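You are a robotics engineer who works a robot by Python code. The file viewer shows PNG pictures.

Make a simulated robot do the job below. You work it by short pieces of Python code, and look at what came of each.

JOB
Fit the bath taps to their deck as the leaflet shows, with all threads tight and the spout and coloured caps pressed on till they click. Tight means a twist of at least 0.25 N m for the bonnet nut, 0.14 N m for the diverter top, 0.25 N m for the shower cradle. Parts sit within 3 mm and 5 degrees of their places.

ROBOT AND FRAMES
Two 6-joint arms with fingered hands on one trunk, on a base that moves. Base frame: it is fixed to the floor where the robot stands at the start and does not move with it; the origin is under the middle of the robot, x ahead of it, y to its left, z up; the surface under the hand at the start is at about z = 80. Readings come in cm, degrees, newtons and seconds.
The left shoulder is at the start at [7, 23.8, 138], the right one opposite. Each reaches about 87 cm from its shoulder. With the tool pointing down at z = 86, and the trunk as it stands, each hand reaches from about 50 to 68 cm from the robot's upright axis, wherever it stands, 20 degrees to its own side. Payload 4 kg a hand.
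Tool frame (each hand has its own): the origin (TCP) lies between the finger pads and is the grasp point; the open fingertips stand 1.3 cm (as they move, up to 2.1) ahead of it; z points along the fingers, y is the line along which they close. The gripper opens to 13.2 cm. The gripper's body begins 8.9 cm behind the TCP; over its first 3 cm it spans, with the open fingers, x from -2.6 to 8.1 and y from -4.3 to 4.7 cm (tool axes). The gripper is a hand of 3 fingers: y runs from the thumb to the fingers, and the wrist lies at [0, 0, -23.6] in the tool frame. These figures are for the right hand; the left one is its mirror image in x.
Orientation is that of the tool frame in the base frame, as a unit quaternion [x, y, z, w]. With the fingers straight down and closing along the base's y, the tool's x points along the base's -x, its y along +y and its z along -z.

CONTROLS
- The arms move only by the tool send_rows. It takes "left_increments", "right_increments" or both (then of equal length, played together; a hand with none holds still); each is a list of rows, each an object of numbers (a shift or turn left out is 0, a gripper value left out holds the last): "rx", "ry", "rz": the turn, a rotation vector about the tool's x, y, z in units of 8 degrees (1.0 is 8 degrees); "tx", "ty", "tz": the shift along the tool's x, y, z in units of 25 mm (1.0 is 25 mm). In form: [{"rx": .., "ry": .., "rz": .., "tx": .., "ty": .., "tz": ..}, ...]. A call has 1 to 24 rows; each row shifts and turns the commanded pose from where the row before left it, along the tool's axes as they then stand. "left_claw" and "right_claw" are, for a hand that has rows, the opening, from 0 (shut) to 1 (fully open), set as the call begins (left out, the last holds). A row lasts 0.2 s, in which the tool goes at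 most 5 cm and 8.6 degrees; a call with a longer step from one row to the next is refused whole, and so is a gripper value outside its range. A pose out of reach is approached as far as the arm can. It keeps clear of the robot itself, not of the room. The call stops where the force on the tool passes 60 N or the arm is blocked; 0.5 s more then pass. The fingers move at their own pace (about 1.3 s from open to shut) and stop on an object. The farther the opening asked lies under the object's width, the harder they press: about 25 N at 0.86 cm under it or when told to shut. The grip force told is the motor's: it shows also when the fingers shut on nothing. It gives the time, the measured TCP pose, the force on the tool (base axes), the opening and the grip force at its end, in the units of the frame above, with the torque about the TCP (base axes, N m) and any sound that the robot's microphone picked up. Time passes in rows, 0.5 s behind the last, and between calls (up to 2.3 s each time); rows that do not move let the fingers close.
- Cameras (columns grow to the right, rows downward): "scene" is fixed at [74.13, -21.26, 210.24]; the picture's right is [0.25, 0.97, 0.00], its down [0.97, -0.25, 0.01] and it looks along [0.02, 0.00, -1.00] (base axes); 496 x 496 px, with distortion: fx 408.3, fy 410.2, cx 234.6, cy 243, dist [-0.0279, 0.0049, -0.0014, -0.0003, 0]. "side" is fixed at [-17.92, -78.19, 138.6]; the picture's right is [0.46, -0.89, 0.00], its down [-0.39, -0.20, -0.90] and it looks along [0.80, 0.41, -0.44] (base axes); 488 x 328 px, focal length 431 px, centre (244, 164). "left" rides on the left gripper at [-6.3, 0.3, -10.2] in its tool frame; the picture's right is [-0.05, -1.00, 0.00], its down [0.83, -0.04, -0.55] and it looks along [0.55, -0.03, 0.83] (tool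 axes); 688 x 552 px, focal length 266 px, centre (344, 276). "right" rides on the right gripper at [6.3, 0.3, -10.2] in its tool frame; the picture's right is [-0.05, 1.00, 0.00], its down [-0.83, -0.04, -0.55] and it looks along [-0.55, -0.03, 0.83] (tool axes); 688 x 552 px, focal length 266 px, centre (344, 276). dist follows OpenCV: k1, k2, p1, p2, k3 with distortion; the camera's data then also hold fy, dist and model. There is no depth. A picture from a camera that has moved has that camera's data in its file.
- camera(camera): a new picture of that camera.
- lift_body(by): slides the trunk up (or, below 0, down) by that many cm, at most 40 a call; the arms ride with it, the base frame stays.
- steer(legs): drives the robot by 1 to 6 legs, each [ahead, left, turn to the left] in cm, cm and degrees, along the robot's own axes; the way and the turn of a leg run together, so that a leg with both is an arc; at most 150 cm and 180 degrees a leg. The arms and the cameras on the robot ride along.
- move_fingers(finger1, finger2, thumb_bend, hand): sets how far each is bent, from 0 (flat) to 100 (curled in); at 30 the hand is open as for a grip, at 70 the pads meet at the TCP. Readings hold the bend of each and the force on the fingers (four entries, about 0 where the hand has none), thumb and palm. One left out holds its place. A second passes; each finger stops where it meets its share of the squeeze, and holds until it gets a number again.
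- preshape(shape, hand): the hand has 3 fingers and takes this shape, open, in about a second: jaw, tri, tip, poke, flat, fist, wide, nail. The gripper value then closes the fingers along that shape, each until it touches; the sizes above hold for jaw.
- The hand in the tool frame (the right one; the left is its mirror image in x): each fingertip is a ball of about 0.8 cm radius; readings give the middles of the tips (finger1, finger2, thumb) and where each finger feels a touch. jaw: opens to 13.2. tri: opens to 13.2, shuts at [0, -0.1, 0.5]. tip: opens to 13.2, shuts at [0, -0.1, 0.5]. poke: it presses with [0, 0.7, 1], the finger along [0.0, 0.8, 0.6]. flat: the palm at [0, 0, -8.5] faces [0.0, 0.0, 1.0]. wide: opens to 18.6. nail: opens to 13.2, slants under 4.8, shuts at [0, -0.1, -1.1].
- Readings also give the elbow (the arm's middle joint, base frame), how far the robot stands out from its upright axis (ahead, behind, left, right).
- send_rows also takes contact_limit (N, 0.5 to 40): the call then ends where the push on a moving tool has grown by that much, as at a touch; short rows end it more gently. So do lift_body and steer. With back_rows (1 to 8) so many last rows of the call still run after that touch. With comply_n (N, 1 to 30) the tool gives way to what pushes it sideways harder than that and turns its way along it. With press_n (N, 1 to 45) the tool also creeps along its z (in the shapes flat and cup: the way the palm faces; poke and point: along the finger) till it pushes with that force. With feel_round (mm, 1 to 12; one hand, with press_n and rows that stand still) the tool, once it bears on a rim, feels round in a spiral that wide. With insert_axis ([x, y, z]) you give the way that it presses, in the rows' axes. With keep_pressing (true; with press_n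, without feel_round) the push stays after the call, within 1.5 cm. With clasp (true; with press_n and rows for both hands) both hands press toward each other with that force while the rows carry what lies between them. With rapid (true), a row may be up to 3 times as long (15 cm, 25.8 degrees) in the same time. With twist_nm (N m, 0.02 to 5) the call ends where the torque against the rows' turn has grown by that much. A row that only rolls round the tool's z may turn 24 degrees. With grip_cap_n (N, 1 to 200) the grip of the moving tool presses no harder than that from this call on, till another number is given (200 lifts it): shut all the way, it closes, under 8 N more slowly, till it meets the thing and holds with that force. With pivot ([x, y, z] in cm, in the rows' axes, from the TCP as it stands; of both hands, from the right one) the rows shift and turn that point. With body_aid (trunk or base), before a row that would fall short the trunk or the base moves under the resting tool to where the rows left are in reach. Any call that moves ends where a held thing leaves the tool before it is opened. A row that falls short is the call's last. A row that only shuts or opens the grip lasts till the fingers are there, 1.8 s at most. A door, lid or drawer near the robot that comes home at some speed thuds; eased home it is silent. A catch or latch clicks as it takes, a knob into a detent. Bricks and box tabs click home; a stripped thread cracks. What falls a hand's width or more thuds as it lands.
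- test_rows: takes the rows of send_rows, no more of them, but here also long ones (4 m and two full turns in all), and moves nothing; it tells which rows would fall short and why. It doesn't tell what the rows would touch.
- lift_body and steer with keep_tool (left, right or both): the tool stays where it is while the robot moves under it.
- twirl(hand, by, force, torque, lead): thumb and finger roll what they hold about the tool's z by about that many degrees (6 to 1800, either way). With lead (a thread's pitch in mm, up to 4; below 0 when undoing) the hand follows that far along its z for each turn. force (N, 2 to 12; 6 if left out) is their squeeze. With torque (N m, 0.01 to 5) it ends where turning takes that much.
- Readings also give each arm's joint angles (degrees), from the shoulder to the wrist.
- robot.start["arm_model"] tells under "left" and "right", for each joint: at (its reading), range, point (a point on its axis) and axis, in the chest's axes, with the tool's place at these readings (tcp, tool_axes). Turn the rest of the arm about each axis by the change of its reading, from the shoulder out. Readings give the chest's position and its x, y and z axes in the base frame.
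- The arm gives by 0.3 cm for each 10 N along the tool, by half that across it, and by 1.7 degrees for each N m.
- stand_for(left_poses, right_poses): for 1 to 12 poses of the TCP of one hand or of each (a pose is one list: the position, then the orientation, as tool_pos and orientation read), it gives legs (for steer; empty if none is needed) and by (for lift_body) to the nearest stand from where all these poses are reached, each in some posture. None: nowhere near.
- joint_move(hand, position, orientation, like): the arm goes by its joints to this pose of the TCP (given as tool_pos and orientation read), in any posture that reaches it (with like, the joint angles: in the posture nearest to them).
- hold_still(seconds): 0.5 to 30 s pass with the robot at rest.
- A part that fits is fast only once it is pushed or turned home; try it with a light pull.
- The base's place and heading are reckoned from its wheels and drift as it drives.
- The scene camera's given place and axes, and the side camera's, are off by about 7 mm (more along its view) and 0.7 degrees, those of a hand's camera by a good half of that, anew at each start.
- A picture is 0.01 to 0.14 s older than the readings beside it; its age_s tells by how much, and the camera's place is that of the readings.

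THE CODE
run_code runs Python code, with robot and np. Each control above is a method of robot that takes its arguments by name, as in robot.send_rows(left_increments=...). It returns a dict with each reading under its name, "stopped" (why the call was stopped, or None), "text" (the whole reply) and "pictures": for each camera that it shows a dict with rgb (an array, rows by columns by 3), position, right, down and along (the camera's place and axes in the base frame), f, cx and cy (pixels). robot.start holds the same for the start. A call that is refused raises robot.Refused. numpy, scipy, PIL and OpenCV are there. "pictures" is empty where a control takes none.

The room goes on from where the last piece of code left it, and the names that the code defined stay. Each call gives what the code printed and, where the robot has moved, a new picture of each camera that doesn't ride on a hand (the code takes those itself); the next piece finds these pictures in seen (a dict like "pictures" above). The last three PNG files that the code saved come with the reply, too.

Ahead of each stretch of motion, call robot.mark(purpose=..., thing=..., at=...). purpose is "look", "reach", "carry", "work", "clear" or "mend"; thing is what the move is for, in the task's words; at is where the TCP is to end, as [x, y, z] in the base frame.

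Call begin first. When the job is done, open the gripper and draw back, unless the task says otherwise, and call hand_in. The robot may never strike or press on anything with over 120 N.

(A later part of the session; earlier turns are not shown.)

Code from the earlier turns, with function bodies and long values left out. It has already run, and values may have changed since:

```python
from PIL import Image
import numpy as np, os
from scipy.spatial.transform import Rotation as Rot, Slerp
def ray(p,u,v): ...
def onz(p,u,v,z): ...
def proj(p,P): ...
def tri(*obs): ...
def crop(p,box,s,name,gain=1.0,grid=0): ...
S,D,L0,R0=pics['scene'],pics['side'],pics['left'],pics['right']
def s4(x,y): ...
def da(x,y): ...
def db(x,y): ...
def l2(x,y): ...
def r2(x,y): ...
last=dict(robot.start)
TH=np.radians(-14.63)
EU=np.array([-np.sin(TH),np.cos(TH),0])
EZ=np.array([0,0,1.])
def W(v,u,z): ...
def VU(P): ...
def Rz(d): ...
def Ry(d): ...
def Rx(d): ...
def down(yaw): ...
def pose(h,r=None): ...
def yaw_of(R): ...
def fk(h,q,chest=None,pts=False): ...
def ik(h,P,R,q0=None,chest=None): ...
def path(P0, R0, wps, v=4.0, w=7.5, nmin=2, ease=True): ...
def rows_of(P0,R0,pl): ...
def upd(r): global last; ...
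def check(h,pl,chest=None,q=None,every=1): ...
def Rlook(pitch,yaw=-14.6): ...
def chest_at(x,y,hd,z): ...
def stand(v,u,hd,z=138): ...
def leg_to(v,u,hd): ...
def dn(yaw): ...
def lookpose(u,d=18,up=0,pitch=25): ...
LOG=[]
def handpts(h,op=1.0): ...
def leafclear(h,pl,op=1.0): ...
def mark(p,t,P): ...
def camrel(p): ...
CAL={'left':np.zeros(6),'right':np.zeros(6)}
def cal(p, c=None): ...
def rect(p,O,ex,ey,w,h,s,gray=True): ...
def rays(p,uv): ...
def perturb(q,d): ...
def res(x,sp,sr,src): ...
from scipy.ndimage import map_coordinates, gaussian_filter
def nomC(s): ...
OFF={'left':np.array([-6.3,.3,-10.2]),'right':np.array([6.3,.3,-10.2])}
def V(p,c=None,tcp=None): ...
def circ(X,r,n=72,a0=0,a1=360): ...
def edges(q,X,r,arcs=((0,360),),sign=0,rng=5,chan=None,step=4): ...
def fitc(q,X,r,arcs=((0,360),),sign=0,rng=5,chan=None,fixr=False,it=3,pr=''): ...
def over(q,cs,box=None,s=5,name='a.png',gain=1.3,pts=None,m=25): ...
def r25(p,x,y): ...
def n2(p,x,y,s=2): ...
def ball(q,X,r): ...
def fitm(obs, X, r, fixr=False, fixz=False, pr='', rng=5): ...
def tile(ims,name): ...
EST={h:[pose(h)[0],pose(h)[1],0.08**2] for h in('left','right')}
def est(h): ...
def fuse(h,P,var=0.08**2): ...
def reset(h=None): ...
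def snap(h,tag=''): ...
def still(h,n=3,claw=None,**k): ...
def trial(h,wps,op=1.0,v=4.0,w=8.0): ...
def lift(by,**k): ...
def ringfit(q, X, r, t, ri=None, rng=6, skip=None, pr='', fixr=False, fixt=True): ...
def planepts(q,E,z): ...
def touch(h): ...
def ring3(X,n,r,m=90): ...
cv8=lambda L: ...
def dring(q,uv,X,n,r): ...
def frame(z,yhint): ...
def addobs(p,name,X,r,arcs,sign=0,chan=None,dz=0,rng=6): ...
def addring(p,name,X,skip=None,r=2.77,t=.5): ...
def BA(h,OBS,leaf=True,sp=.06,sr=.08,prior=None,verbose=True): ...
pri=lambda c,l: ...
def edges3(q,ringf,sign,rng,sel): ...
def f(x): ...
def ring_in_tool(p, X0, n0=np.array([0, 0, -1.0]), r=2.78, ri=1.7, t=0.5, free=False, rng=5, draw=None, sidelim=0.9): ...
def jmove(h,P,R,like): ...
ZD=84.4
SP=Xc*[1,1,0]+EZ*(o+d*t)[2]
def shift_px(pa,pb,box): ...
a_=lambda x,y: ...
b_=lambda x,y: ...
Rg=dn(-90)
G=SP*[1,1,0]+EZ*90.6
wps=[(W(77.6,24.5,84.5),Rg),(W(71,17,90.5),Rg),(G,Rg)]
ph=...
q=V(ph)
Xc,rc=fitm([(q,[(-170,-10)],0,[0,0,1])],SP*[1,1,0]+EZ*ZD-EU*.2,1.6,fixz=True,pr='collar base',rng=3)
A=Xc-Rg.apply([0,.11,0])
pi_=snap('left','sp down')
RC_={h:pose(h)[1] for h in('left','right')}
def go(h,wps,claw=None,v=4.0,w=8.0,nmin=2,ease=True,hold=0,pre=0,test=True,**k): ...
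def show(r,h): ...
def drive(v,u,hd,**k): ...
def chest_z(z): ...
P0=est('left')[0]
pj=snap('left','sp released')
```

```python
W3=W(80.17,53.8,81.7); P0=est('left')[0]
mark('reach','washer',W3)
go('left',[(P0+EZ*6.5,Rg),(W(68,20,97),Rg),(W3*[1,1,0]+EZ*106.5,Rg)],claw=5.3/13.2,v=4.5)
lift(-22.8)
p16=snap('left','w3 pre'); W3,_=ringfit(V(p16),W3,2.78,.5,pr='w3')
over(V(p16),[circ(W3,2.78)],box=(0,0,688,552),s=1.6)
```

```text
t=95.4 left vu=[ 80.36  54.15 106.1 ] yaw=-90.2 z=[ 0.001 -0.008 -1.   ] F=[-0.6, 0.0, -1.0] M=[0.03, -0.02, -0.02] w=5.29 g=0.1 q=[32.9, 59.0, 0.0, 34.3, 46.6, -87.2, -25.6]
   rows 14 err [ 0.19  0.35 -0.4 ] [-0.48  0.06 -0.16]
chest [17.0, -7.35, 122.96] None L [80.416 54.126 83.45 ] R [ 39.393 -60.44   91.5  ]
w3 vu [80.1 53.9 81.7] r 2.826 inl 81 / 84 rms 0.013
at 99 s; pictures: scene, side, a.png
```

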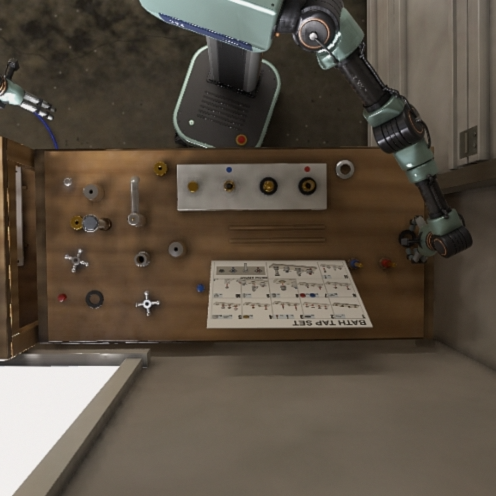

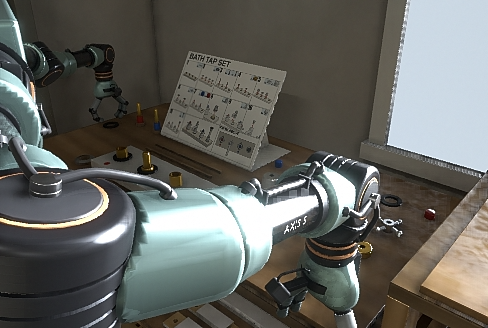

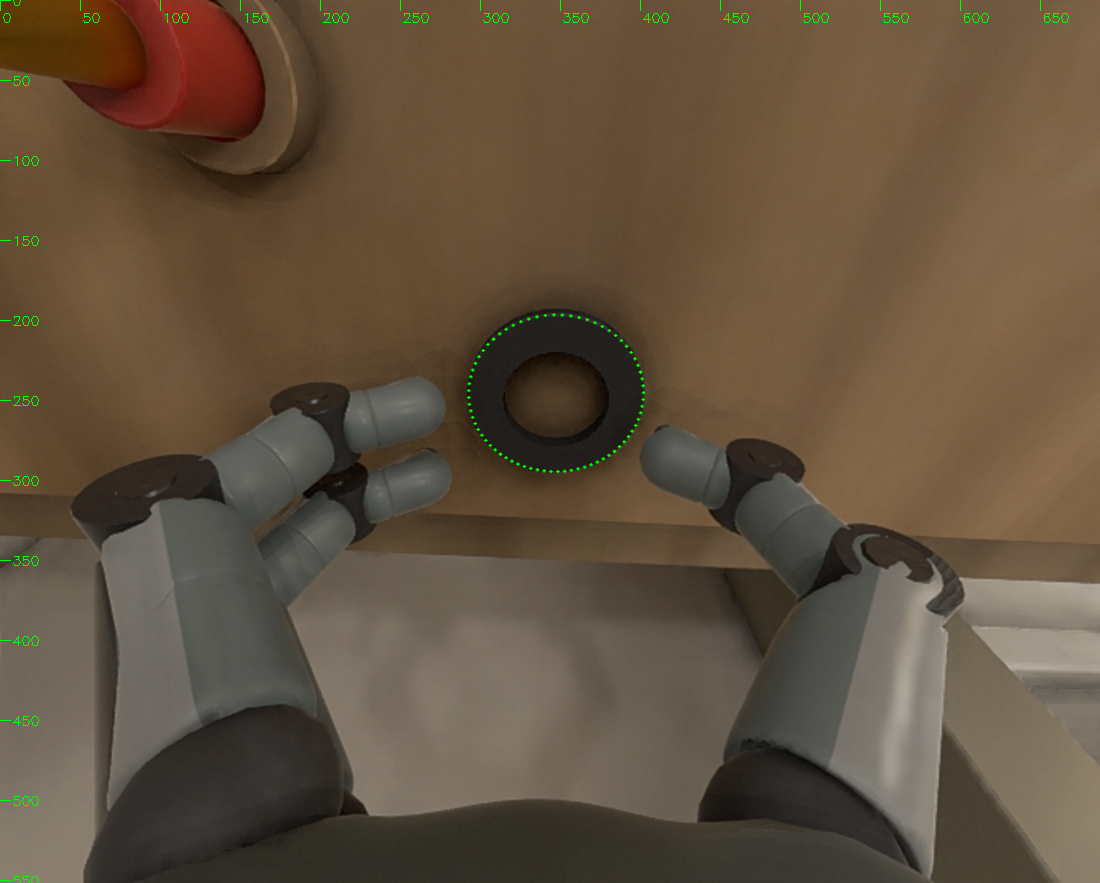

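```python
def ring_z(q,X,r=2.78,t=.5,skip=None):
    # height from the known radius
    X1,r1=ringfit(q,X,r,t,skip=skip,pr='  first'); c=q['position']; X2=c+(X1-c)*r/r1
    return ringfit(q,X2,r,t,skip=skip,pr='  scaled')[0]
W3=ring_z(V(p16),W3)
G=W3-EZ*.95
go('left',[(W3+EZ*.5,Rg),(G,Rg)],v=.5,contact_limit=18); print(last['left_fingertips'],last['left_finger forces']); touch('left')
pa=snap('left','w3 press'); Xt_,_=ring_in_tool(pa,[0,0,-.4],rng=4)
if abs(Xt_[0])<.3 and abs(Xt_[1])<.3:
    still('left',4,claw=4.2/13.2,grip_cap_n=2.5); touch('left')
    EST['left'][0]=G.copy(); mark('carry','washer',W(78,25,81.3))
    go('left',[(G+EZ*1.5,Rg)],v=.6); print(last['left_fingertips'],last['left_finger forces']); touch('left')
pc=snap('left','w3 lift'); ring_in_tool(pc,[0,0,-.5],draw='a.png',rng=3)
```

```text
first vu [80.1 53.9 81.7] r 2.826 inl 79 / 84 rms 0.012
  scaled vu [80.11 53.8  81.9 ] r 2.779 inl 79 / 84 rms 0.013
t=100.3 left vu=[80.16 53.7  81.24] yaw=-90.2 z=[ 0.003 -0.002 -1.   ] F=[0.4, -0.4, 7.8] M=[0.07, -0.03, 0.02] w=5.27 g=0.0 q=[31.8, 57.5, 0.0, 32.9, 46.4, -84.4, -25.8]
   rows 7 err [ 0.04 -0.1   0.29] [-0.18 -0.14 -0.16]
[[-1.21, 3.47, -0.81], [1.22, 3.38, -0.8], [0.0, -3.52, -0.85]] [1.6, 2.9, 0.0, 0.0, 3.3, 0.0]
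    ['left_touch: [[-0.95, 3.19, 0.08], [1.26, 3.08, 0.17], [0.13, -3.16, 0.15]]']
ring in tool [ 0.02 -0.03 -0.38] [ 0.  0. -1.] inl 0.83
t=101.2 left vu=[80.03 53.75 81.2 ] yaw=-90.2 z=[ 0.002 -0.004 -1.   ] F=[-1.1, 0.6, 5.8] M=[0.0, 0.03, -0.02] w=5.05 g=2.5 q=[31.9, 57.4, 0.0, 32.8, 46.3, -84.4, -25.8]
   tips [[-1.18, 3.26, -0.88], [1.22, 3.14, -0.86], [-0.04, -3.46, -1.0]] ff [1.7, 2.1, 0.1, 0.0, 4.4, 0.1]
    ['left_touch: [[-0.79, 2.72, -0.23], [1.19, 2.73, -0.33], [0.21, -2.82, -0.46]]']
t=102.4 left vu=[80.   53.71 82.28] yaw=-90.2 z=[ 0.001 -0.006 -1.   ] F=[0.2, -0.7, 0.4] M=[-0.03, 0.0, 0.01] w=5.01 g=2.6 q=[29.3, 59.0, 0.0, 36.9, 48.9, -86.3, -23.8]
   rows 4 err [-0.11 -0.09 -0.17] [-0.32  0.04 -0.16]
[[-1.18, 3.26, -0.88], [1.22, 3.14, -0.86], [-0.04, -3.46, -1.0]] [0.4, 0.6, 0.0, 0.1, 1.0, 0.0]
    ['left_touch: [[-0.9, 2.64, -0.65], [1.03, 2.58, -0.6], [0.27, -2.65, -0.52]]']
ring in tool [ 0.05  0.1  -0.55] [ 0.  0. -1.] inl 0.73
at 102 s; pictures: scene, side, a.png
```

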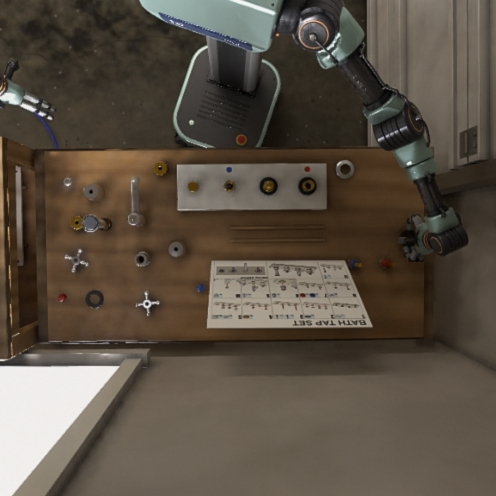

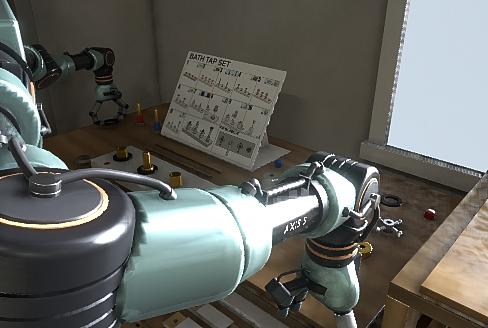

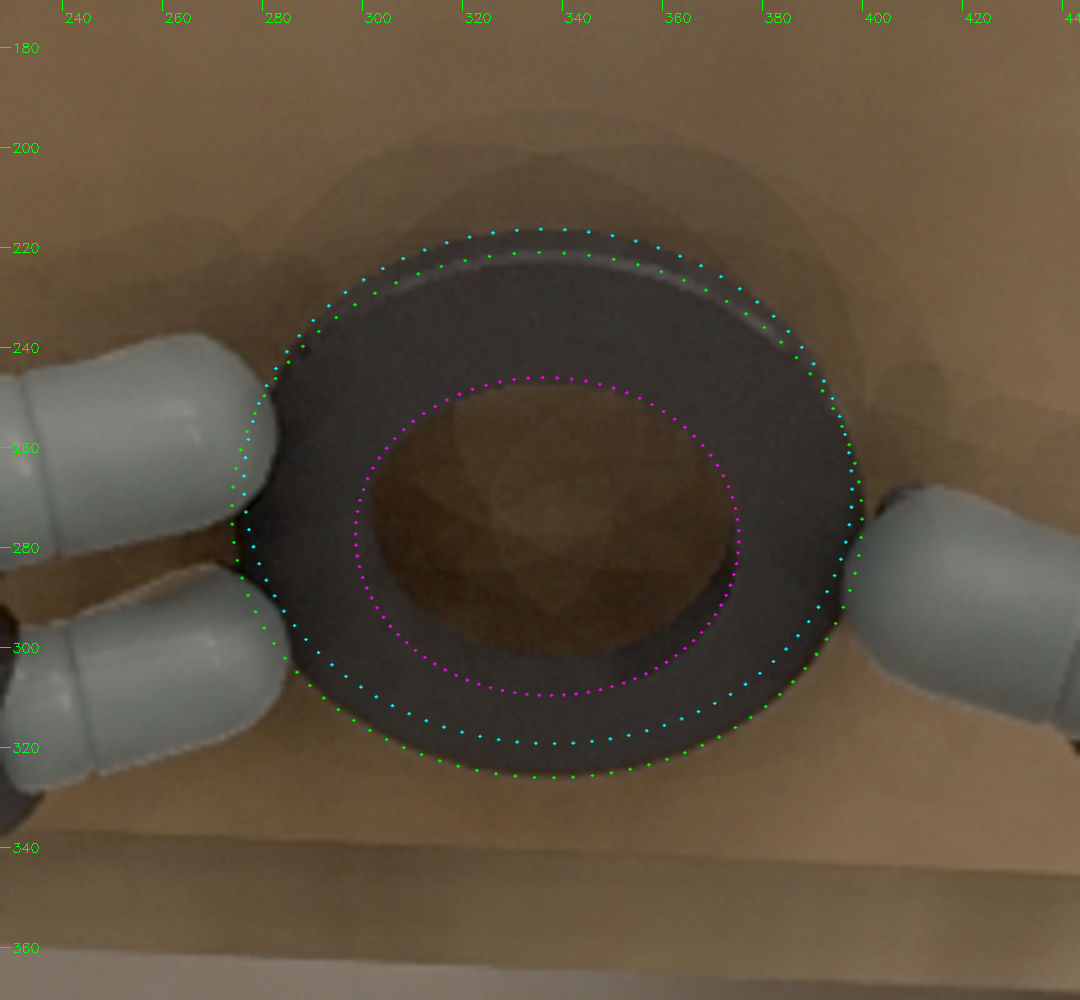

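```python
G=W(78.0,25.0,82.6)
go('left',[(W(77.5,48,82.8),Rg),(W(77.5,36,82.9),Rg),(W(78,28,82.9),Rg),(G,Rg)],v=2.2); print(last['left_fingertips'],last['left_finger forces']); touch('left')
pf=snap('left','w3 rails'); q=V(pf)
def rails_v(q,u0,u1,z=81.95):
    im=gaussian_filter(q['rgb'].astype(float).mean(2),.6); vs=np.arange(74.5,81.8,.02); pr_=np.zeros(len(vs))
    for u_ in np.arange(u0,u1,.2):
        uv=proj(q,np.array([W(v_,u_,z) for v_ in vs])); pr_+=map_coordinates(im,[uv[:,1],uv[:,0]],order=1)
    g=np.gradient(pr_); sel=lambda a,b,s:vs[(vs>a)&(vs<b)][(g*s)[(vs>a)&(vs<b)].argmax()]
    return [round(sel(a,b,s),2) for a,b,s in((75.2,76.1,1),(76.1,77,-1),(79.2,80.1,1),(80.1,81,-1))]
rv=rails_v(q,18.5,21); print(rv,np.mean(rv),'ref',rails_v(V([p for p in LOG if p['tag']=='wd rails'][0]),18.5,21))
crop(pf,(250,150,430,340),4,'a.png',1.8,20)
```

```text
t=105.9 left vu=[77.88 25.13 82.79] yaw=-90.2 z=[ 0.001 -0.006 -1.   ] F=[0.4, -0.1, -0.9] M=[0.01, 0.02, 0.01] w=5.01 g=2.5 q=[13.8, 42.0, 0.0, 91.3, 42.5, -104.5, 20.6]
   rows 15 err [-0.12  0.13  0.19] [-0.32  0.04 -0.16]
[[-1.18, 3.26, -0.88], [1.22, 3.14, -0.86], [-0.04, -3.46, -1.0]] [0.4, 0.6, 0.1, 0.1, 0.8, 0.1]
    ['left_touch: [[-0.89, 2.63, -0.56], [1.03, 2.59, -0.6], [0.19, -2.76, -0.63]]']
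[np.float64(75.68), np.float64(76.46), np.float64(79.66), np.float64(80.42)] 78.05499999999999 ref [np.float64(75.64), np.float64(76.4), np.float64(79.62), np.float64(80.4)]
at 106 s; pictures: scene, side, a.png
```

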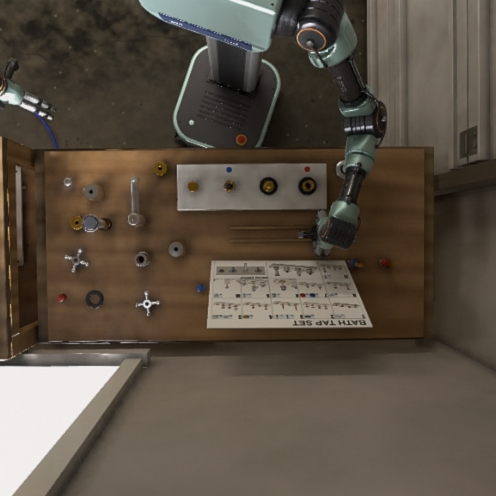

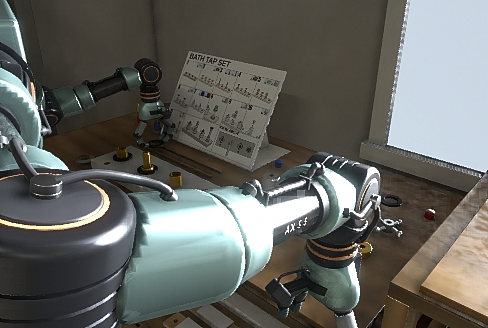

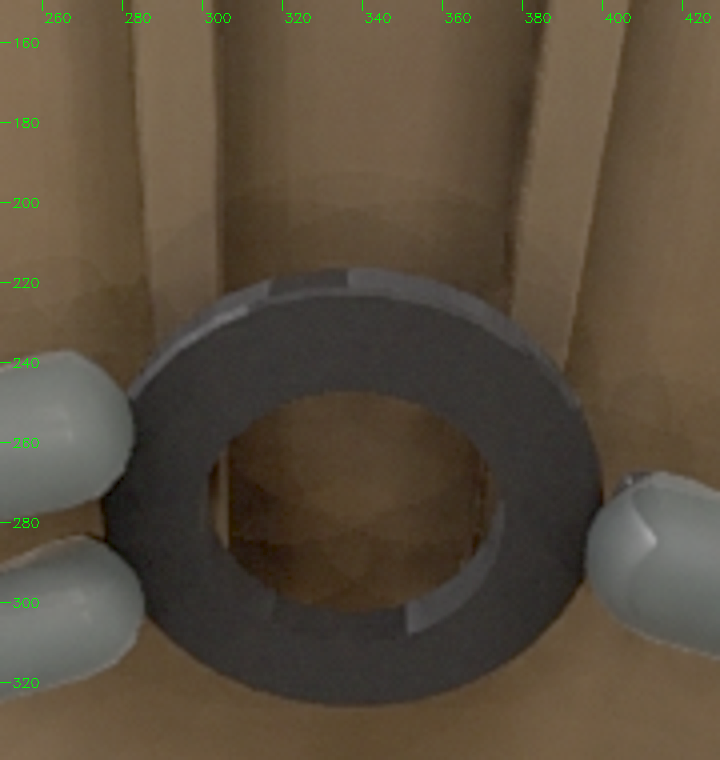

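```python
G=W(78.03,25.0,81.3)
mark('carry','washer',G)
go('left',[(G+EZ*.7,Rg),(G,Rg)],v=.4,contact_limit=12); print(last['left_fingertips'],last['left_finger forces']); touch('left')
still('left',1,claw=4.2/13.2,grip_cap_n=6); touch('left')
CO=W(63.35,-2.35,87.4); mark('carry','washer',CO-EZ*3)
r=lift(13)
if not r['stopped']:
    G=CO+EZ*.9
    go('left',[(W(69,6,93.5),Rg),(G+EZ*1.5,Rg),(G,Rg)],v=3); touch('left')
    ph=snap('left','cold hover'); Xt_,_=ring_in_tool(ph,[0,0,-1.1],rng=2)
    over(V(ph),[circ(CO,1.15),circ(CO*[1,1,0]+EZ*ZD,1.58)],box=(230,140,470,350),s=5,gain=1.5)
```

```text
t=107.4 left vu=[77.96 25.02 81.56] yaw=-90.2 z=[ 0.002 -0.004 -1.   ] F=[-0.1, 0.2, 4.3] M=[0.03, 0.0, 0.0] w=4.98 g=2.4 q=[13.4, 40.9, 0.0, 90.0, 41.1, -103.0, 19.6]
   rows 5 err [-0.07  0.02  0.26] [-0.25 -0.05 -0.16]
[[-1.25, 3.24, -0.99], [1.21, 3.29, -1.01], [-0.04, -3.39, -1.06]] [0.8, 2.0, 0.0, 0.0, 2.5, 0.1]
    ['left_touch: [[-0.9, 2.59, -0.97], [0.98, 2.62, -0.93], [0.19, -2.63, -1.15]]']
t=107.9 left vu=[77.95 25.01 81.51] yaw=-90.2 z=[ 0.002 -0.004 -1.   ] F=[-1.1, 0.5, 3.8] M=[0.03, -0.02, 0.04] w=4.96 g=5.7 q=[13.3, 40.8, 0.0, 90.0, 41.1, -103.0, 19.6]
   tips [[-1.25, 3.24, -0.99], [1.19, 3.22, -1.0], [-0.03, -3.28, -1.07]] ff [1.4, 3.5, 0.0, 0.0, 4.8, 0.0]
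    ['left_touch: [[-0.89, 2.62, -0.99], [1.03, 2.69, -0.99], [0.29, -2.49, -1.08]]']
chest [16.94, -7.58, 135.87] None L [77.986 24.874 94.23 ] R [ 39.372 -60.518 104.43 ]
Traceback (most recent call last):
  File "code61", line 10, in <module>
    go('left',[(W(69,6,93.5),Rg),(G+EZ*1.5,Rg),(G,Rg)],v=3); touch('left')
    ~~^^^^^^^^^^^^^^^^^^^^^^^^^^^^^^^^^^^^^^^^^^^^^^^^^^^^^
  File "code57", line 9, in go
    if 'every row' not in t: raise RuntimeError(t)
                             ^^^^^^^^^^^^^^^^^^^^^
RuntimeError: left hand would fall short: row 7, 8 (row 7: joint 5 at its end (1 is at the shoulder); short by 1.9 cm and 0.0 degrees; no clear posture reaches the last pose from here; it does with the base -7.1 cm ahead and -7.1 to the left; it does with the tool turned by [-15.0, 4.0, 0.0] degrees about the base axes; with body_aid the robot looks for a place from which the rows are in reach)
at 110 s; pictures: scene, side
```

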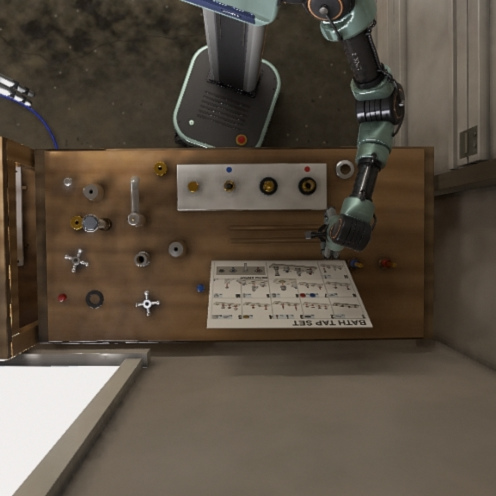

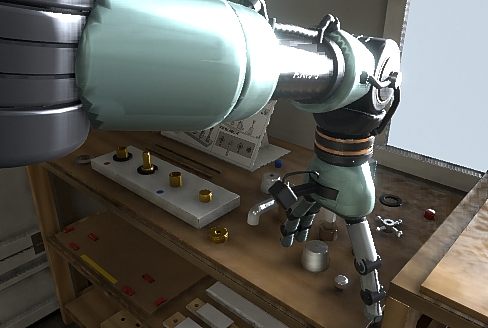

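```python
def rob(x,y,z):
    bx,by,h=last['robot x, y, heading']; return np.array([bx,by,0])+Rz(h).apply([x,y,z])
def torob(P,st=None):
    if st is None: bx,by,h=last['robot x, y, heading']
    else: b=W(st[0],st[1],0); bx,by,h=b[0],b[1],st[2]+np.degrees(TH)
    return Rz(-h).apply(P-np.array([bx,by,0]))
P0=est('left')[0]
for x in(40,45,50,55,60):
    s=f'x={x}: '
    for y in(22,19,16,13,10):
        T_=rob(x,y,86); rows=rows_of(P0,Rg,path(P0,Rg,[(rob(x,30,86),Rg),(T_,Rg)],v=4))
        t=robot.test_rows(left_increments=rows)['text'].split('\n')[0]; q_,e=ik('left',T_,Rg)
        s+=f"y={y} q1={q_[0]:.0f} q2={q_[1]:.0f} {'ok' if 'every' in t else ('BODY' if 'body;' in t else 'no')} | "
    print(s)
```

```text
x=40: y=22 q1=-2 q2=-5 ok | y=19 q1=-2 q2=-11 BODY | y=16 q1=-3 q2=-18 BODY | y=13 q1=-2 q2=-23 BODY | y=10 q1=-1 q2=-23 BODY | 
x=45: y=22 q1=7 q2=-4 ok | y=19 q1=7 q2=-9 ok | y=16 q1=7 q2=-15 BODY | y=13 q1=7 q2=-20 BODY | y=10 q1=7 q2=-23 BODY | 
x=50: y=22 q1=16 q2=-3 ok | y=19 q1=16 q2=-8 ok | y=16 q1=16 q2=-12 BODY | y=13 q1=16 q2=-17 BODY | y=10 q1=17 q2=-21 BODY | 
x=55: y=22 q1=25 q2=-3 ok | y=19 q1=25 q2=-7 ok | y=16 q1=26 q2=-10 ok | y=13 q1=26 q2=-14 BODY | y=10 q1=27 q2=-17 BODY | 
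x=60: y=22 q1=36 q2=-2 ok | y=19 q1=37 q2=-6 ok | y=16 q1=37 q2=-9 ok | y=13 q1=38 q2=-12 ok | y=10 q1=40 q2=-15 ok |
at 110 s; pictures: scene, side
```

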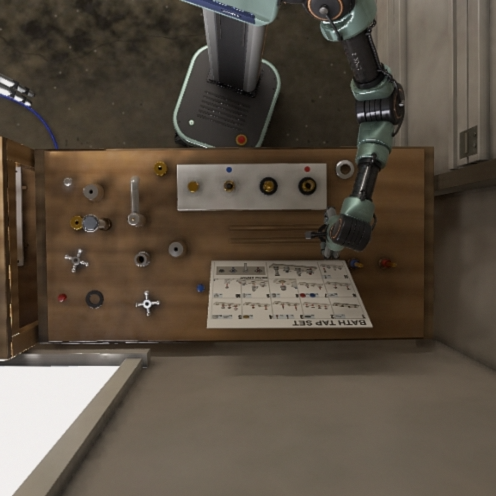

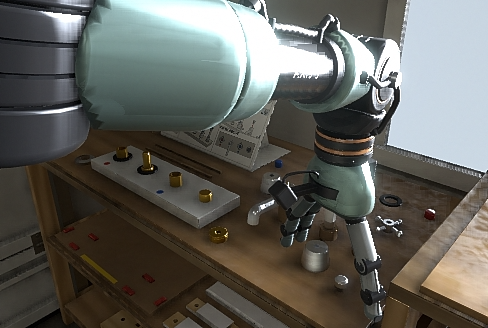

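```python
mark('carry','washer',CO-EZ*3)
r=drive(17,-17,-8); touch('left')
if not r['stopped']:
    Rg=dn(-80); G=CO+EZ*.9; print(VU(est('left')[0]))
    go('left',[(W(68,5,92.5),Rg),(G+EZ*1.5,Rg),(G,Rg)],v=3); touch('left')
    ph=snap('left','cold hover'); Xt_,_=ring_in_tool(ph,[0,0,-1.1],rng=2)
    over(V(ph),[circ(CO,1.15),circ(CO*[1,1,0]+EZ*ZD,1.58)],box=(230,140,490,350),s=5,gain=1.5)
```

```text
base [ 17.192 -16.606] -8.47 None [12.32, -20.69, 135.76] L [70.249 22.048 94.3  ] R [ 49.251 -69.225 104.33 ]
    ['left_touch: [[-0.92, 2.61, -0.93], [0.96, 2.65, -1.05], [0.13, -2.57, -0.99]]']
[70.249 22.048 94.3  ]
t=114.6 left vu=[63.34 -2.07 88.39] yaw=-79.7 z=[ 0.  0. -1.] F=[0.2, 0.0, -0.2] M=[0.0, -0.04, 0.0] w=4.92 g=6.1 q=[5.1, -4.8, 0.0, 104.5, -4.9, -109.4, 17.4]
   rows 11 err [-0.01  0.28  0.09] [0.   0.   0.26]
    ['left_touch: [[-0.89, 2.58, -1.0], [1.0, 2.7, -1.01], [0.16, -2.6, -0.99]]']
ring in tool [ 0.19  0.08 -0.86] [ 0.  0. -1.] inl 0.83
at 115 s; pictures: scene, side, a.png
```

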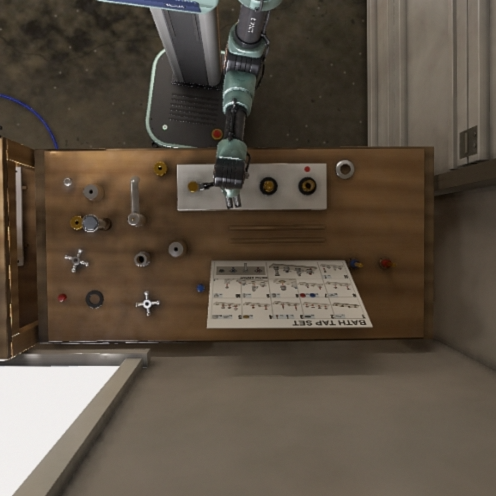

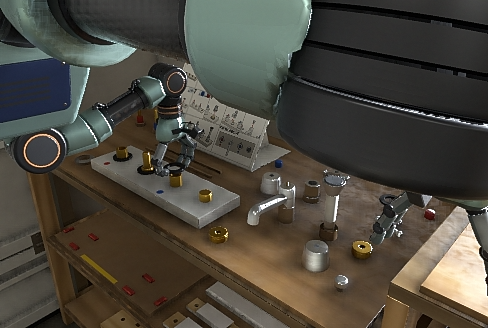

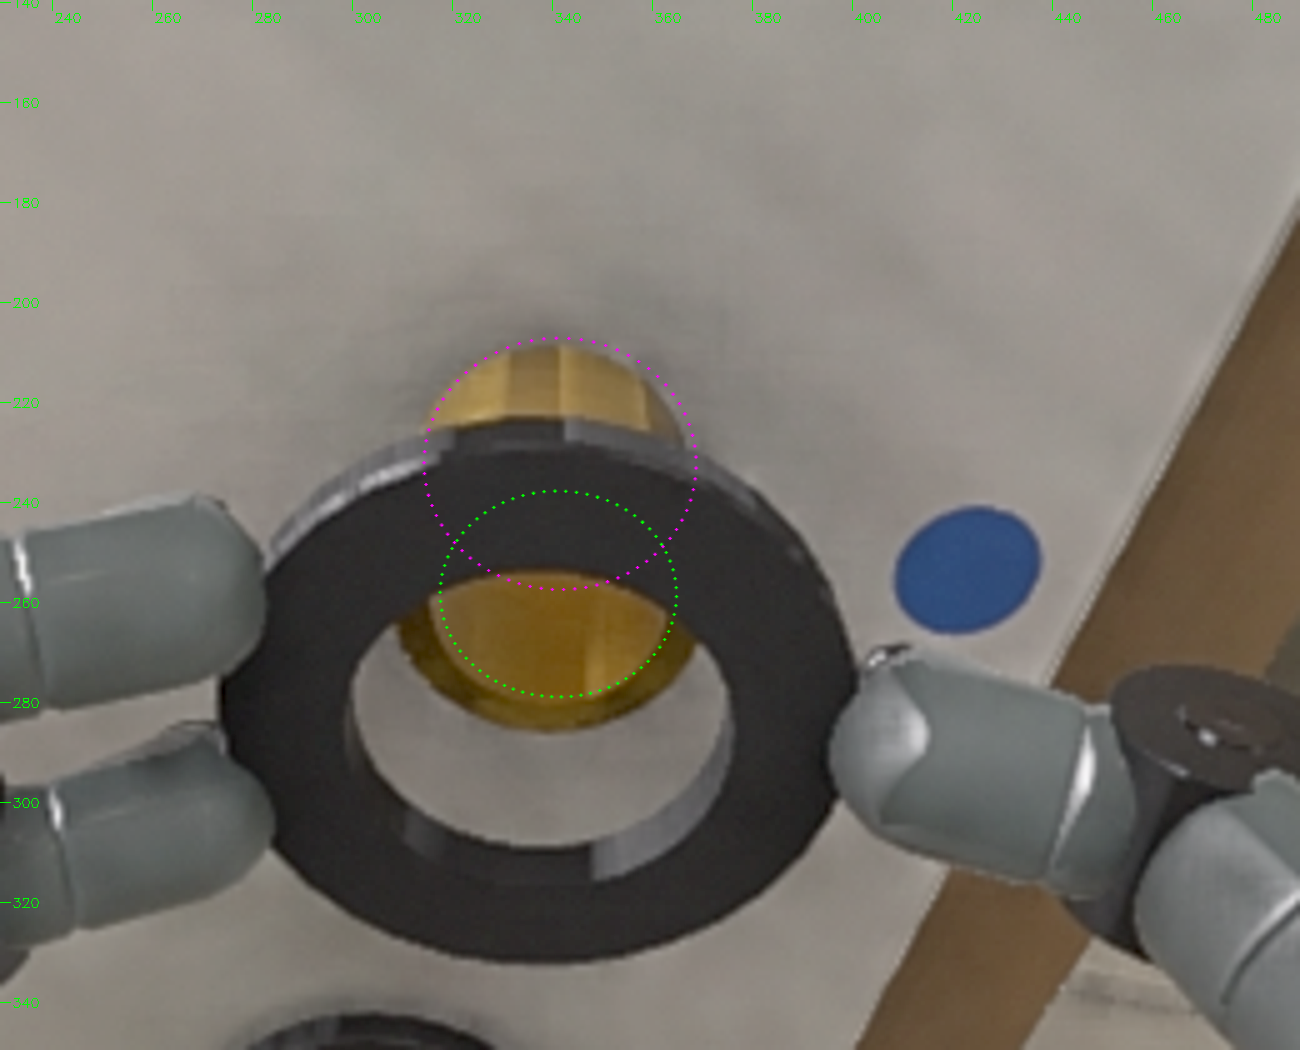

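```python
q=V(ph)
Xb,_=fitm([(q,[(0,360)],0,[1,0,0])],onz(q,423,253,ZD),.88,fixz=True,pr='blue dot')
Xc,rc=fitm([(q,[(-130,-30)],0,[0,0,1])],CO*[1,1,0]+EZ*ZD,1.6,fixz=True,fixr=True,pr='base',rng=3)
for z in(87.2,87.4): Xi,_=fitm([(q,[(30,170)],0,[1,1,0])],CO*[1,1,0]+EZ*z,1.15,fixz=True,fixr=True,pr='bore',rng=3)
R0_=est('left')[1]; A=(Xc+Xi)/2-R0_.apply([Xt_[0]*.8,Xt_[1],0]); A[2]=0
go('left',[(A+EZ*87.4,Rg),(A+EZ*84.3,Rg)],v=.6,contact_limit=3); touch('left')
pi_=snap('left','cold down'); crop(pi_,(230,170,450,380),4,'a.png',1.6,20)
```

```text
blue dot vu [58.22 -2.22 84.4 ] r 0.886 inl 90 / 90 rms 0.005
base vu [63.44 -2.22 84.4 ] r 1.6 inl 23 / 25 rms 0.036
bore vu [63.39 -2.11 87.2 ] r 1.15 inl 35 / 35 rms 0.009
bore vu [63.42 -2.24 87.4 ] r 1.15 inl 35 / 35 rms 0.006
t=116.2 left vu=[63.41 -2.54 86.86] yaw=-79.7 z=[ 0.  0. -1.] F=[0.8, -0.9, 0.6] M=[0.01, 0.03, -0.03] w=4.94 g=6.1 q=[4.6, -5.1, 0.0, 102.2, -5.1, -106.7, 17.6]
    stopped in row 5 (left hand): the force on the tool changed by as much as was asked; the commanded pose now lies on the row's line, as far along as the tool got
   rows 8 err [ 0.03 -0.14  2.56] [0.   0.   0.26]
    ['left_touch: [[-0.86, 2.52, -1.08], [0.98, 2.65, -0.94], [0.24, -2.58, -1.09]]']
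at 116 s; pictures: scene, side, a.png
```

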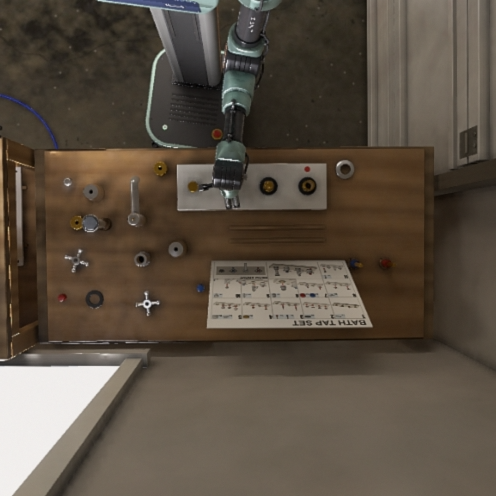

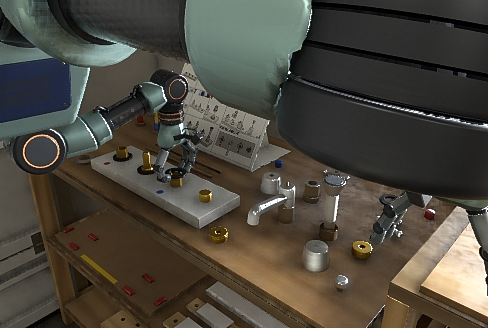

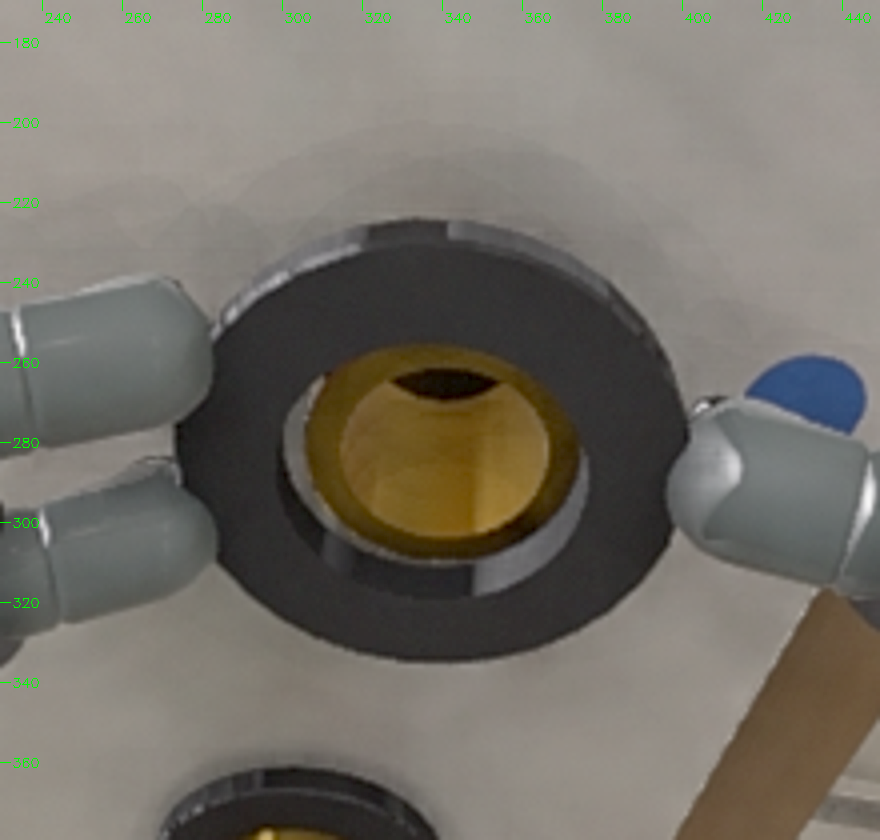

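```python
q=V(pi_); P0,R0_=est('left')
Xi,ri=fitm([(q,[(0,360)],0,[1,1,0])],CO*[1,1,0]+EZ*87.4,1.15,fixz=True,pr='bore',rng=3)
Xp=R0_.inv().apply(Xi-P0); Xt_,nt_=ring_in_tool(pi_,[0.15,.08,-.95],rng=2,ri=1.7); print('post in tool',Xp,'scaled',(Xp-OFF['left']-CAL['left'][:3])*1.15/ri+OFF['left']+CAL['left'][:3])
A=P0+R0_.apply([0,-.13,0])
go('left',[(A+EZ*.05,Rg),(A*[1,1,0]+EZ*84.3,Rg)],v=.5,contact_limit=3); touch('left')
pi_=snap('left','cold down'); crop(pi_,(230,170,450,380),4,'a.png',1.6,20)
```

```text
bore vu [63.29 -2.3  87.4 ] r 1.164 inl 88 / 89 rms 0.007
ring in tool [ 0.21  0.01 -1.02] [ 0.  0. -1.] inl 0.75
post in tool [ 0.235 -0.071 -0.545] scaled [ 0.152 -0.067 -0.664]
t=117.9 left vu=[63.27 -2.47 84.26] yaw=-79.7 z=[ 0.  0. -1.] F=[-1.0, 0.5, 0.3] M=[0.01, 0.0, 0.02] w=4.94 g=5.6 q=[3.8, -4.9, 0.0, 98.7, -4.9, -102.2, 17.9]
   rows 7 err [-0.    0.07 -0.04] [0.   0.   0.26]
    ['left_touch: [[-0.82, 2.42, -1.05], [1.06, 2.7, -1.0], [0.26, -2.64, -1.09]]']
at 118 s; pictures: scene, side, a.png
```

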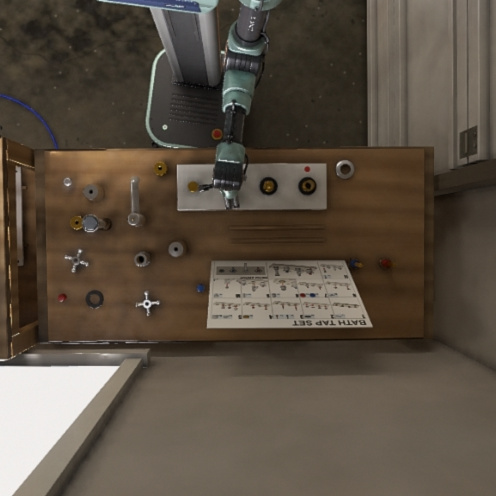

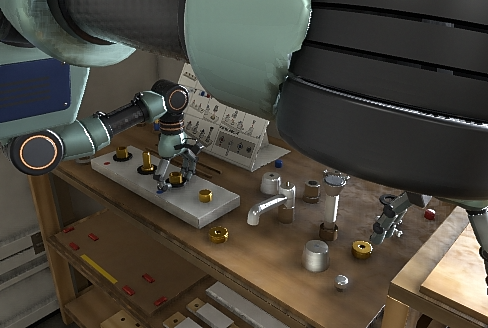

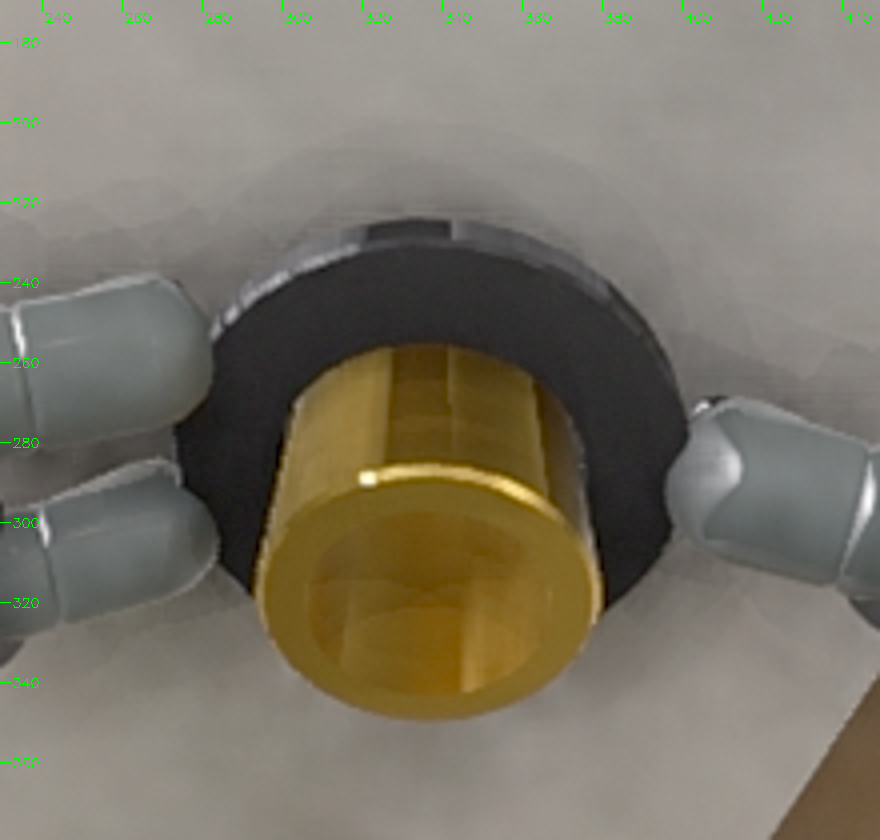

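```python
P0=est('left')[0]
hd=last['robot x, y, heading'][2]
Rpk=Rz(hd)*Ry(-15)*down(-110); Ppk=rob(42,31,last['chest position'][2]-40)
mark('clear','washer',Ppk)
go('left',[(P0+EZ*.6,Rg)],claw=5.9/13.2,grip_cap_n=20,v=.3)
P0=est('left')[0]
go('left',[(P0+EZ*4.5,Rg),(Ppk*[1,1,0]*.4+P0*[1,1,0]*.6+EZ*93.5,Slerp([0,1],Rot.concatenate([Rg,Rpk]))(.6)),(Ppk,Rpk)],v=3.5)
WR=W(97.0,-45.3,81.7)
st=(18,-22,40); ch=stand(*st,136)
for P,zc in((WR*[1,1,0]+EZ*101,136),(WR*[1,1,0]+EZ*80.7,119),(W(84,-30,88),119),(W(84,-30,86),119),(W(63.3,-13.5,88),139),(W(63.3,-13.5,84),139)):
    q_,e=ik('right',P,dn(0),[50,30,0,40,25,-90,-80],stand(*st,zc)); print(VU(P),zc,q_.round(0),round(e,2),VU(fk('right',q_,stand(*st,zc),True)[2][3]).round(0))
print(leg_to(*st))
```

```text
t=120.0 left vu=[63.27 -2.37 85.12] yaw=-80.0 z=[ 0.005 -0.003 -1.   ] F=[-1.7, -1.0, 1.5] M=[-0.01, -0.1, 0.0] w=5.96 g=0.0 q=[3.7, -4.8, 0.0, 100.0, -4.7, -103.3, 17.8]
   rows 4 err [-0.02  0.18  0.21] [-0.25 -0.23  0.01]
t=122.1 left vu=[63.09  8.15 95.72] yaw=-119.0 z=[ 0.258 -0.042 -0.965] F=[-0.3, -1.0, -0.6] M=[0.0, 0.02, 0.0] w=5.91 g=0.0 q=[-6.1, 28.8, 0.0, 125.8, 27.4, -100.4, -3.3]
   rows 8 err [-0.21  0.27 -0.13] [-0.28 -0.02  0.04]
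[ 97.  -45.3 101. ] 136 [ 35.  55.   0.  49.  42. -97. -83.] 0.0 [ 65. -47. 123.]
[ 97.  -45.3  80.7] 119 [ 35.  53.   0.  45.  41. -93. -84.] 0.0 [ 65. -47. 105.]
[ 84. -30.  88.] 119 [  17.   54.    0.   98.   56. -111.  -43.] 0.0 [ 62. -50. 102.]
[ 84. -30.  86.] 119 [  15.   52.    0.   97.   54. -109.  -44.] 0.0 [ 61. -50. 101.]
[ 63.3 -13.5  88. ] 139 [  -2.   -3.    0.  106.   -3. -104.  -51.] 0.0 [ 39. -33. 107.]
[ 63.3 -13.5  84. ] 139 [ -3.  -2.   0.  99.  -2. -97. -50.] 0.0 [ 39. -34. 107.]
[-0.7087360324636304, -5.585574370607817, 48.47]
at 122 s; pictures: scene, side
```

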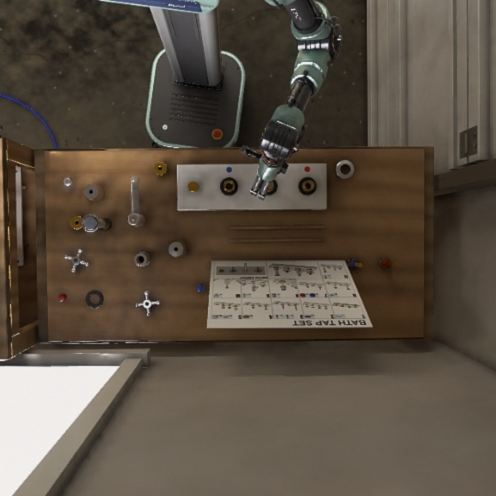

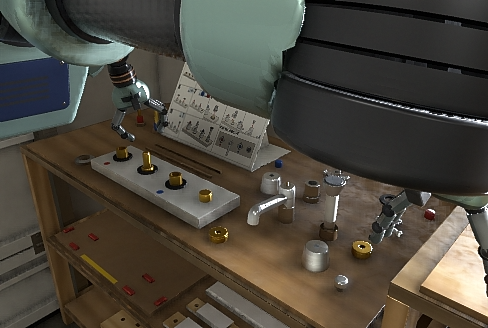

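```python
mark('reach','washer',WR)
r=drive(18,-22,40); show(r,'right')
pr1=snap('right','r1'); crop(pr1,(0,0,688,552),2,'a.png',1.1,50)
q0=np.array(last['right_joint angles']); G=WR*[1,1,0]+EZ*101; q1,e=ik('right',G,dn(0),[35,55,0,49,42,-97,-83])
for t in np.linspace(0,1,6):
    P,Rm,o=fk('right',q0+(q1-q0)*t,None,True); hp=P+handpts('right',1)@Rm.T
    print(round(t,2),VU(P).round(1),VU(Rm[:,2]).round(2),'low',hp[:,2].min().round(1),'elbow',VU(o[3]).round(0))
```

```text
base [ 17.882 -22.617] 42.53 None [11.92, -26.05, 135.86] L [27.894 29.181 95.8  ] R [ 78.893 -30.347 104.38 ]
t=124.9 right vu=[ 78.89 -30.35 104.38] yaw=42.3 z=[-0.004 -0.    -1.   ] F=[0.0, 0.3, -0.3] M=[0.0, -0.01, -0.02] w=13.17 g=0.0 q=[-13.4, 90.2, 0.0, 111.6, 85.2, -77.6, -67.8]
0.0 [ 78.6 -30.4 104.7] [ 0. -0. -1.] low 103.4 elbow [ 63. -57. 135.]
0.2 [ 87.3 -33.8 106.6] [ 0.13  0.01 -0.99] low 104.5 elbow [ 62. -57. 132.]
0.4 [ 93.3 -38.2 107.5] [ 0.19 -0.   -0.98] low 105.1 elbow [ 63. -56. 129.]
0.6 [ 96.7 -42.3 106.7] [ 0.19 -0.02 -0.98] low 104.4 elbow [ 63. -54. 127.]
0.8 [ 97.7 -45.  104.3] [ 0.12 -0.02 -0.99] low 102.4 elbow [ 64. -51. 125.]
1.0 [ 97.  -45.3 101. ] [ 0.  0. -1.] low 99.7 elbow [ 65. -48. 123.]
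at 125 s; pictures: scene, side, a.png
```

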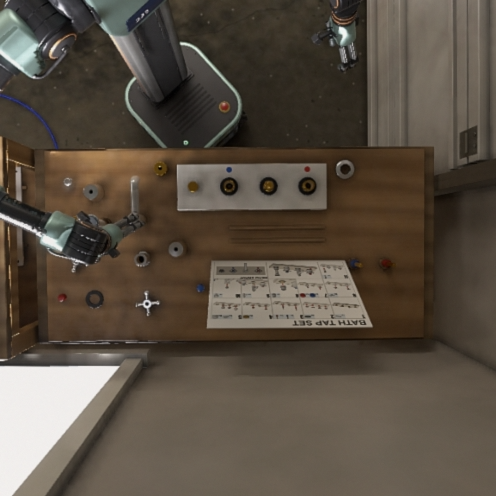

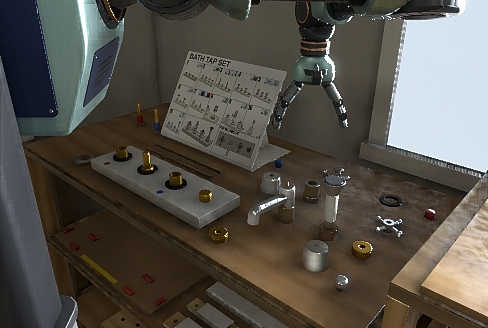

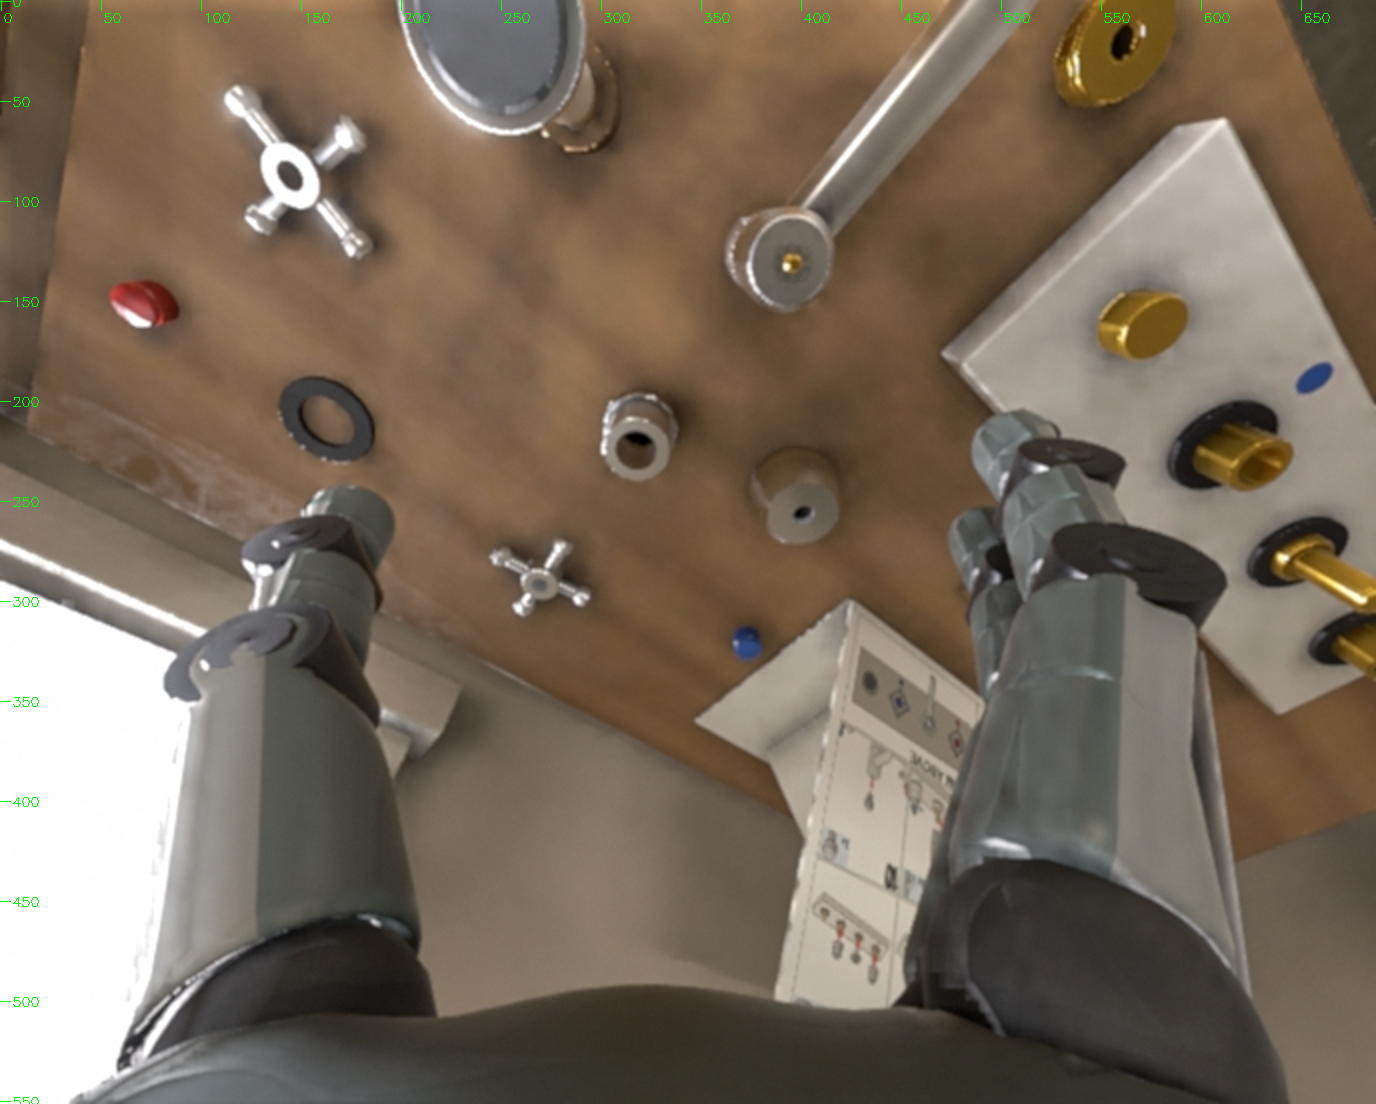

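```python
G=WR*[1,1,0]+EZ*101; q1,e=ik('right',G,dn(0),[35,55,0,49,42,-97,-83]); print(q1,e)
mark('reach','washer',WR)
jmove('right',G,dn(0),q1); RC_['right']=dn(0)
pr2=snap('right','r2')
lift(-15.5); show(last,'right')
pr3=snap('right','r3')
tile([crop(pr2,(0,0,688,552),1.4,None,1.1,50),crop(pr3,(0,0,688,552),1.4,None,1.1,50)],'a.png')
Lf=dict(L0); Lf['rgb']=L0['rgb'][:,::-1].copy()
Image.fromarray(np.vstack([np.hstack([crop(p,(70,195,230,375),4.5,None,1.8,20),crop(p,(460,195,620,375),4.5,None,1.8,20)]) for p in(Lf,R0)])).save('b.png')
```

```text
[ 30.363  58.939   0.     50.486  48.013 -96.214 -80.923] 1.123920246982477e-13
t=128.2 right vu=[ 96.99 -45.3  100.93] yaw=0.2 z=[-0.002 -0.002 -1.   ] F=[0.3, -0.1, 0.7] M=[0.01, -0.01, 0.02] w=13.17 g=0.0 q=[28.4, 60.0, 0.0, 52.9, 49.9, -96.6, -79.6]
chest [12.01, -26.07, 120.33] None L [27.831 29.186 80.3  ] R [ 96.973 -45.171  85.58 ]
t=130.6 right vu=[ 96.97 -45.17  85.58] yaw=0.2 z=[ 0.    -0.002 -1.   ] F=[1.3, 0.3, 0.0] M=[0.01, 0.01, -0.02] w=13.17 g=0.0 q=[28.6, 59.9, 0.0, 52.6, 49.8, -96.5, -79.7]
at 131 s; pictures: scene, side, a.png, b.png
```

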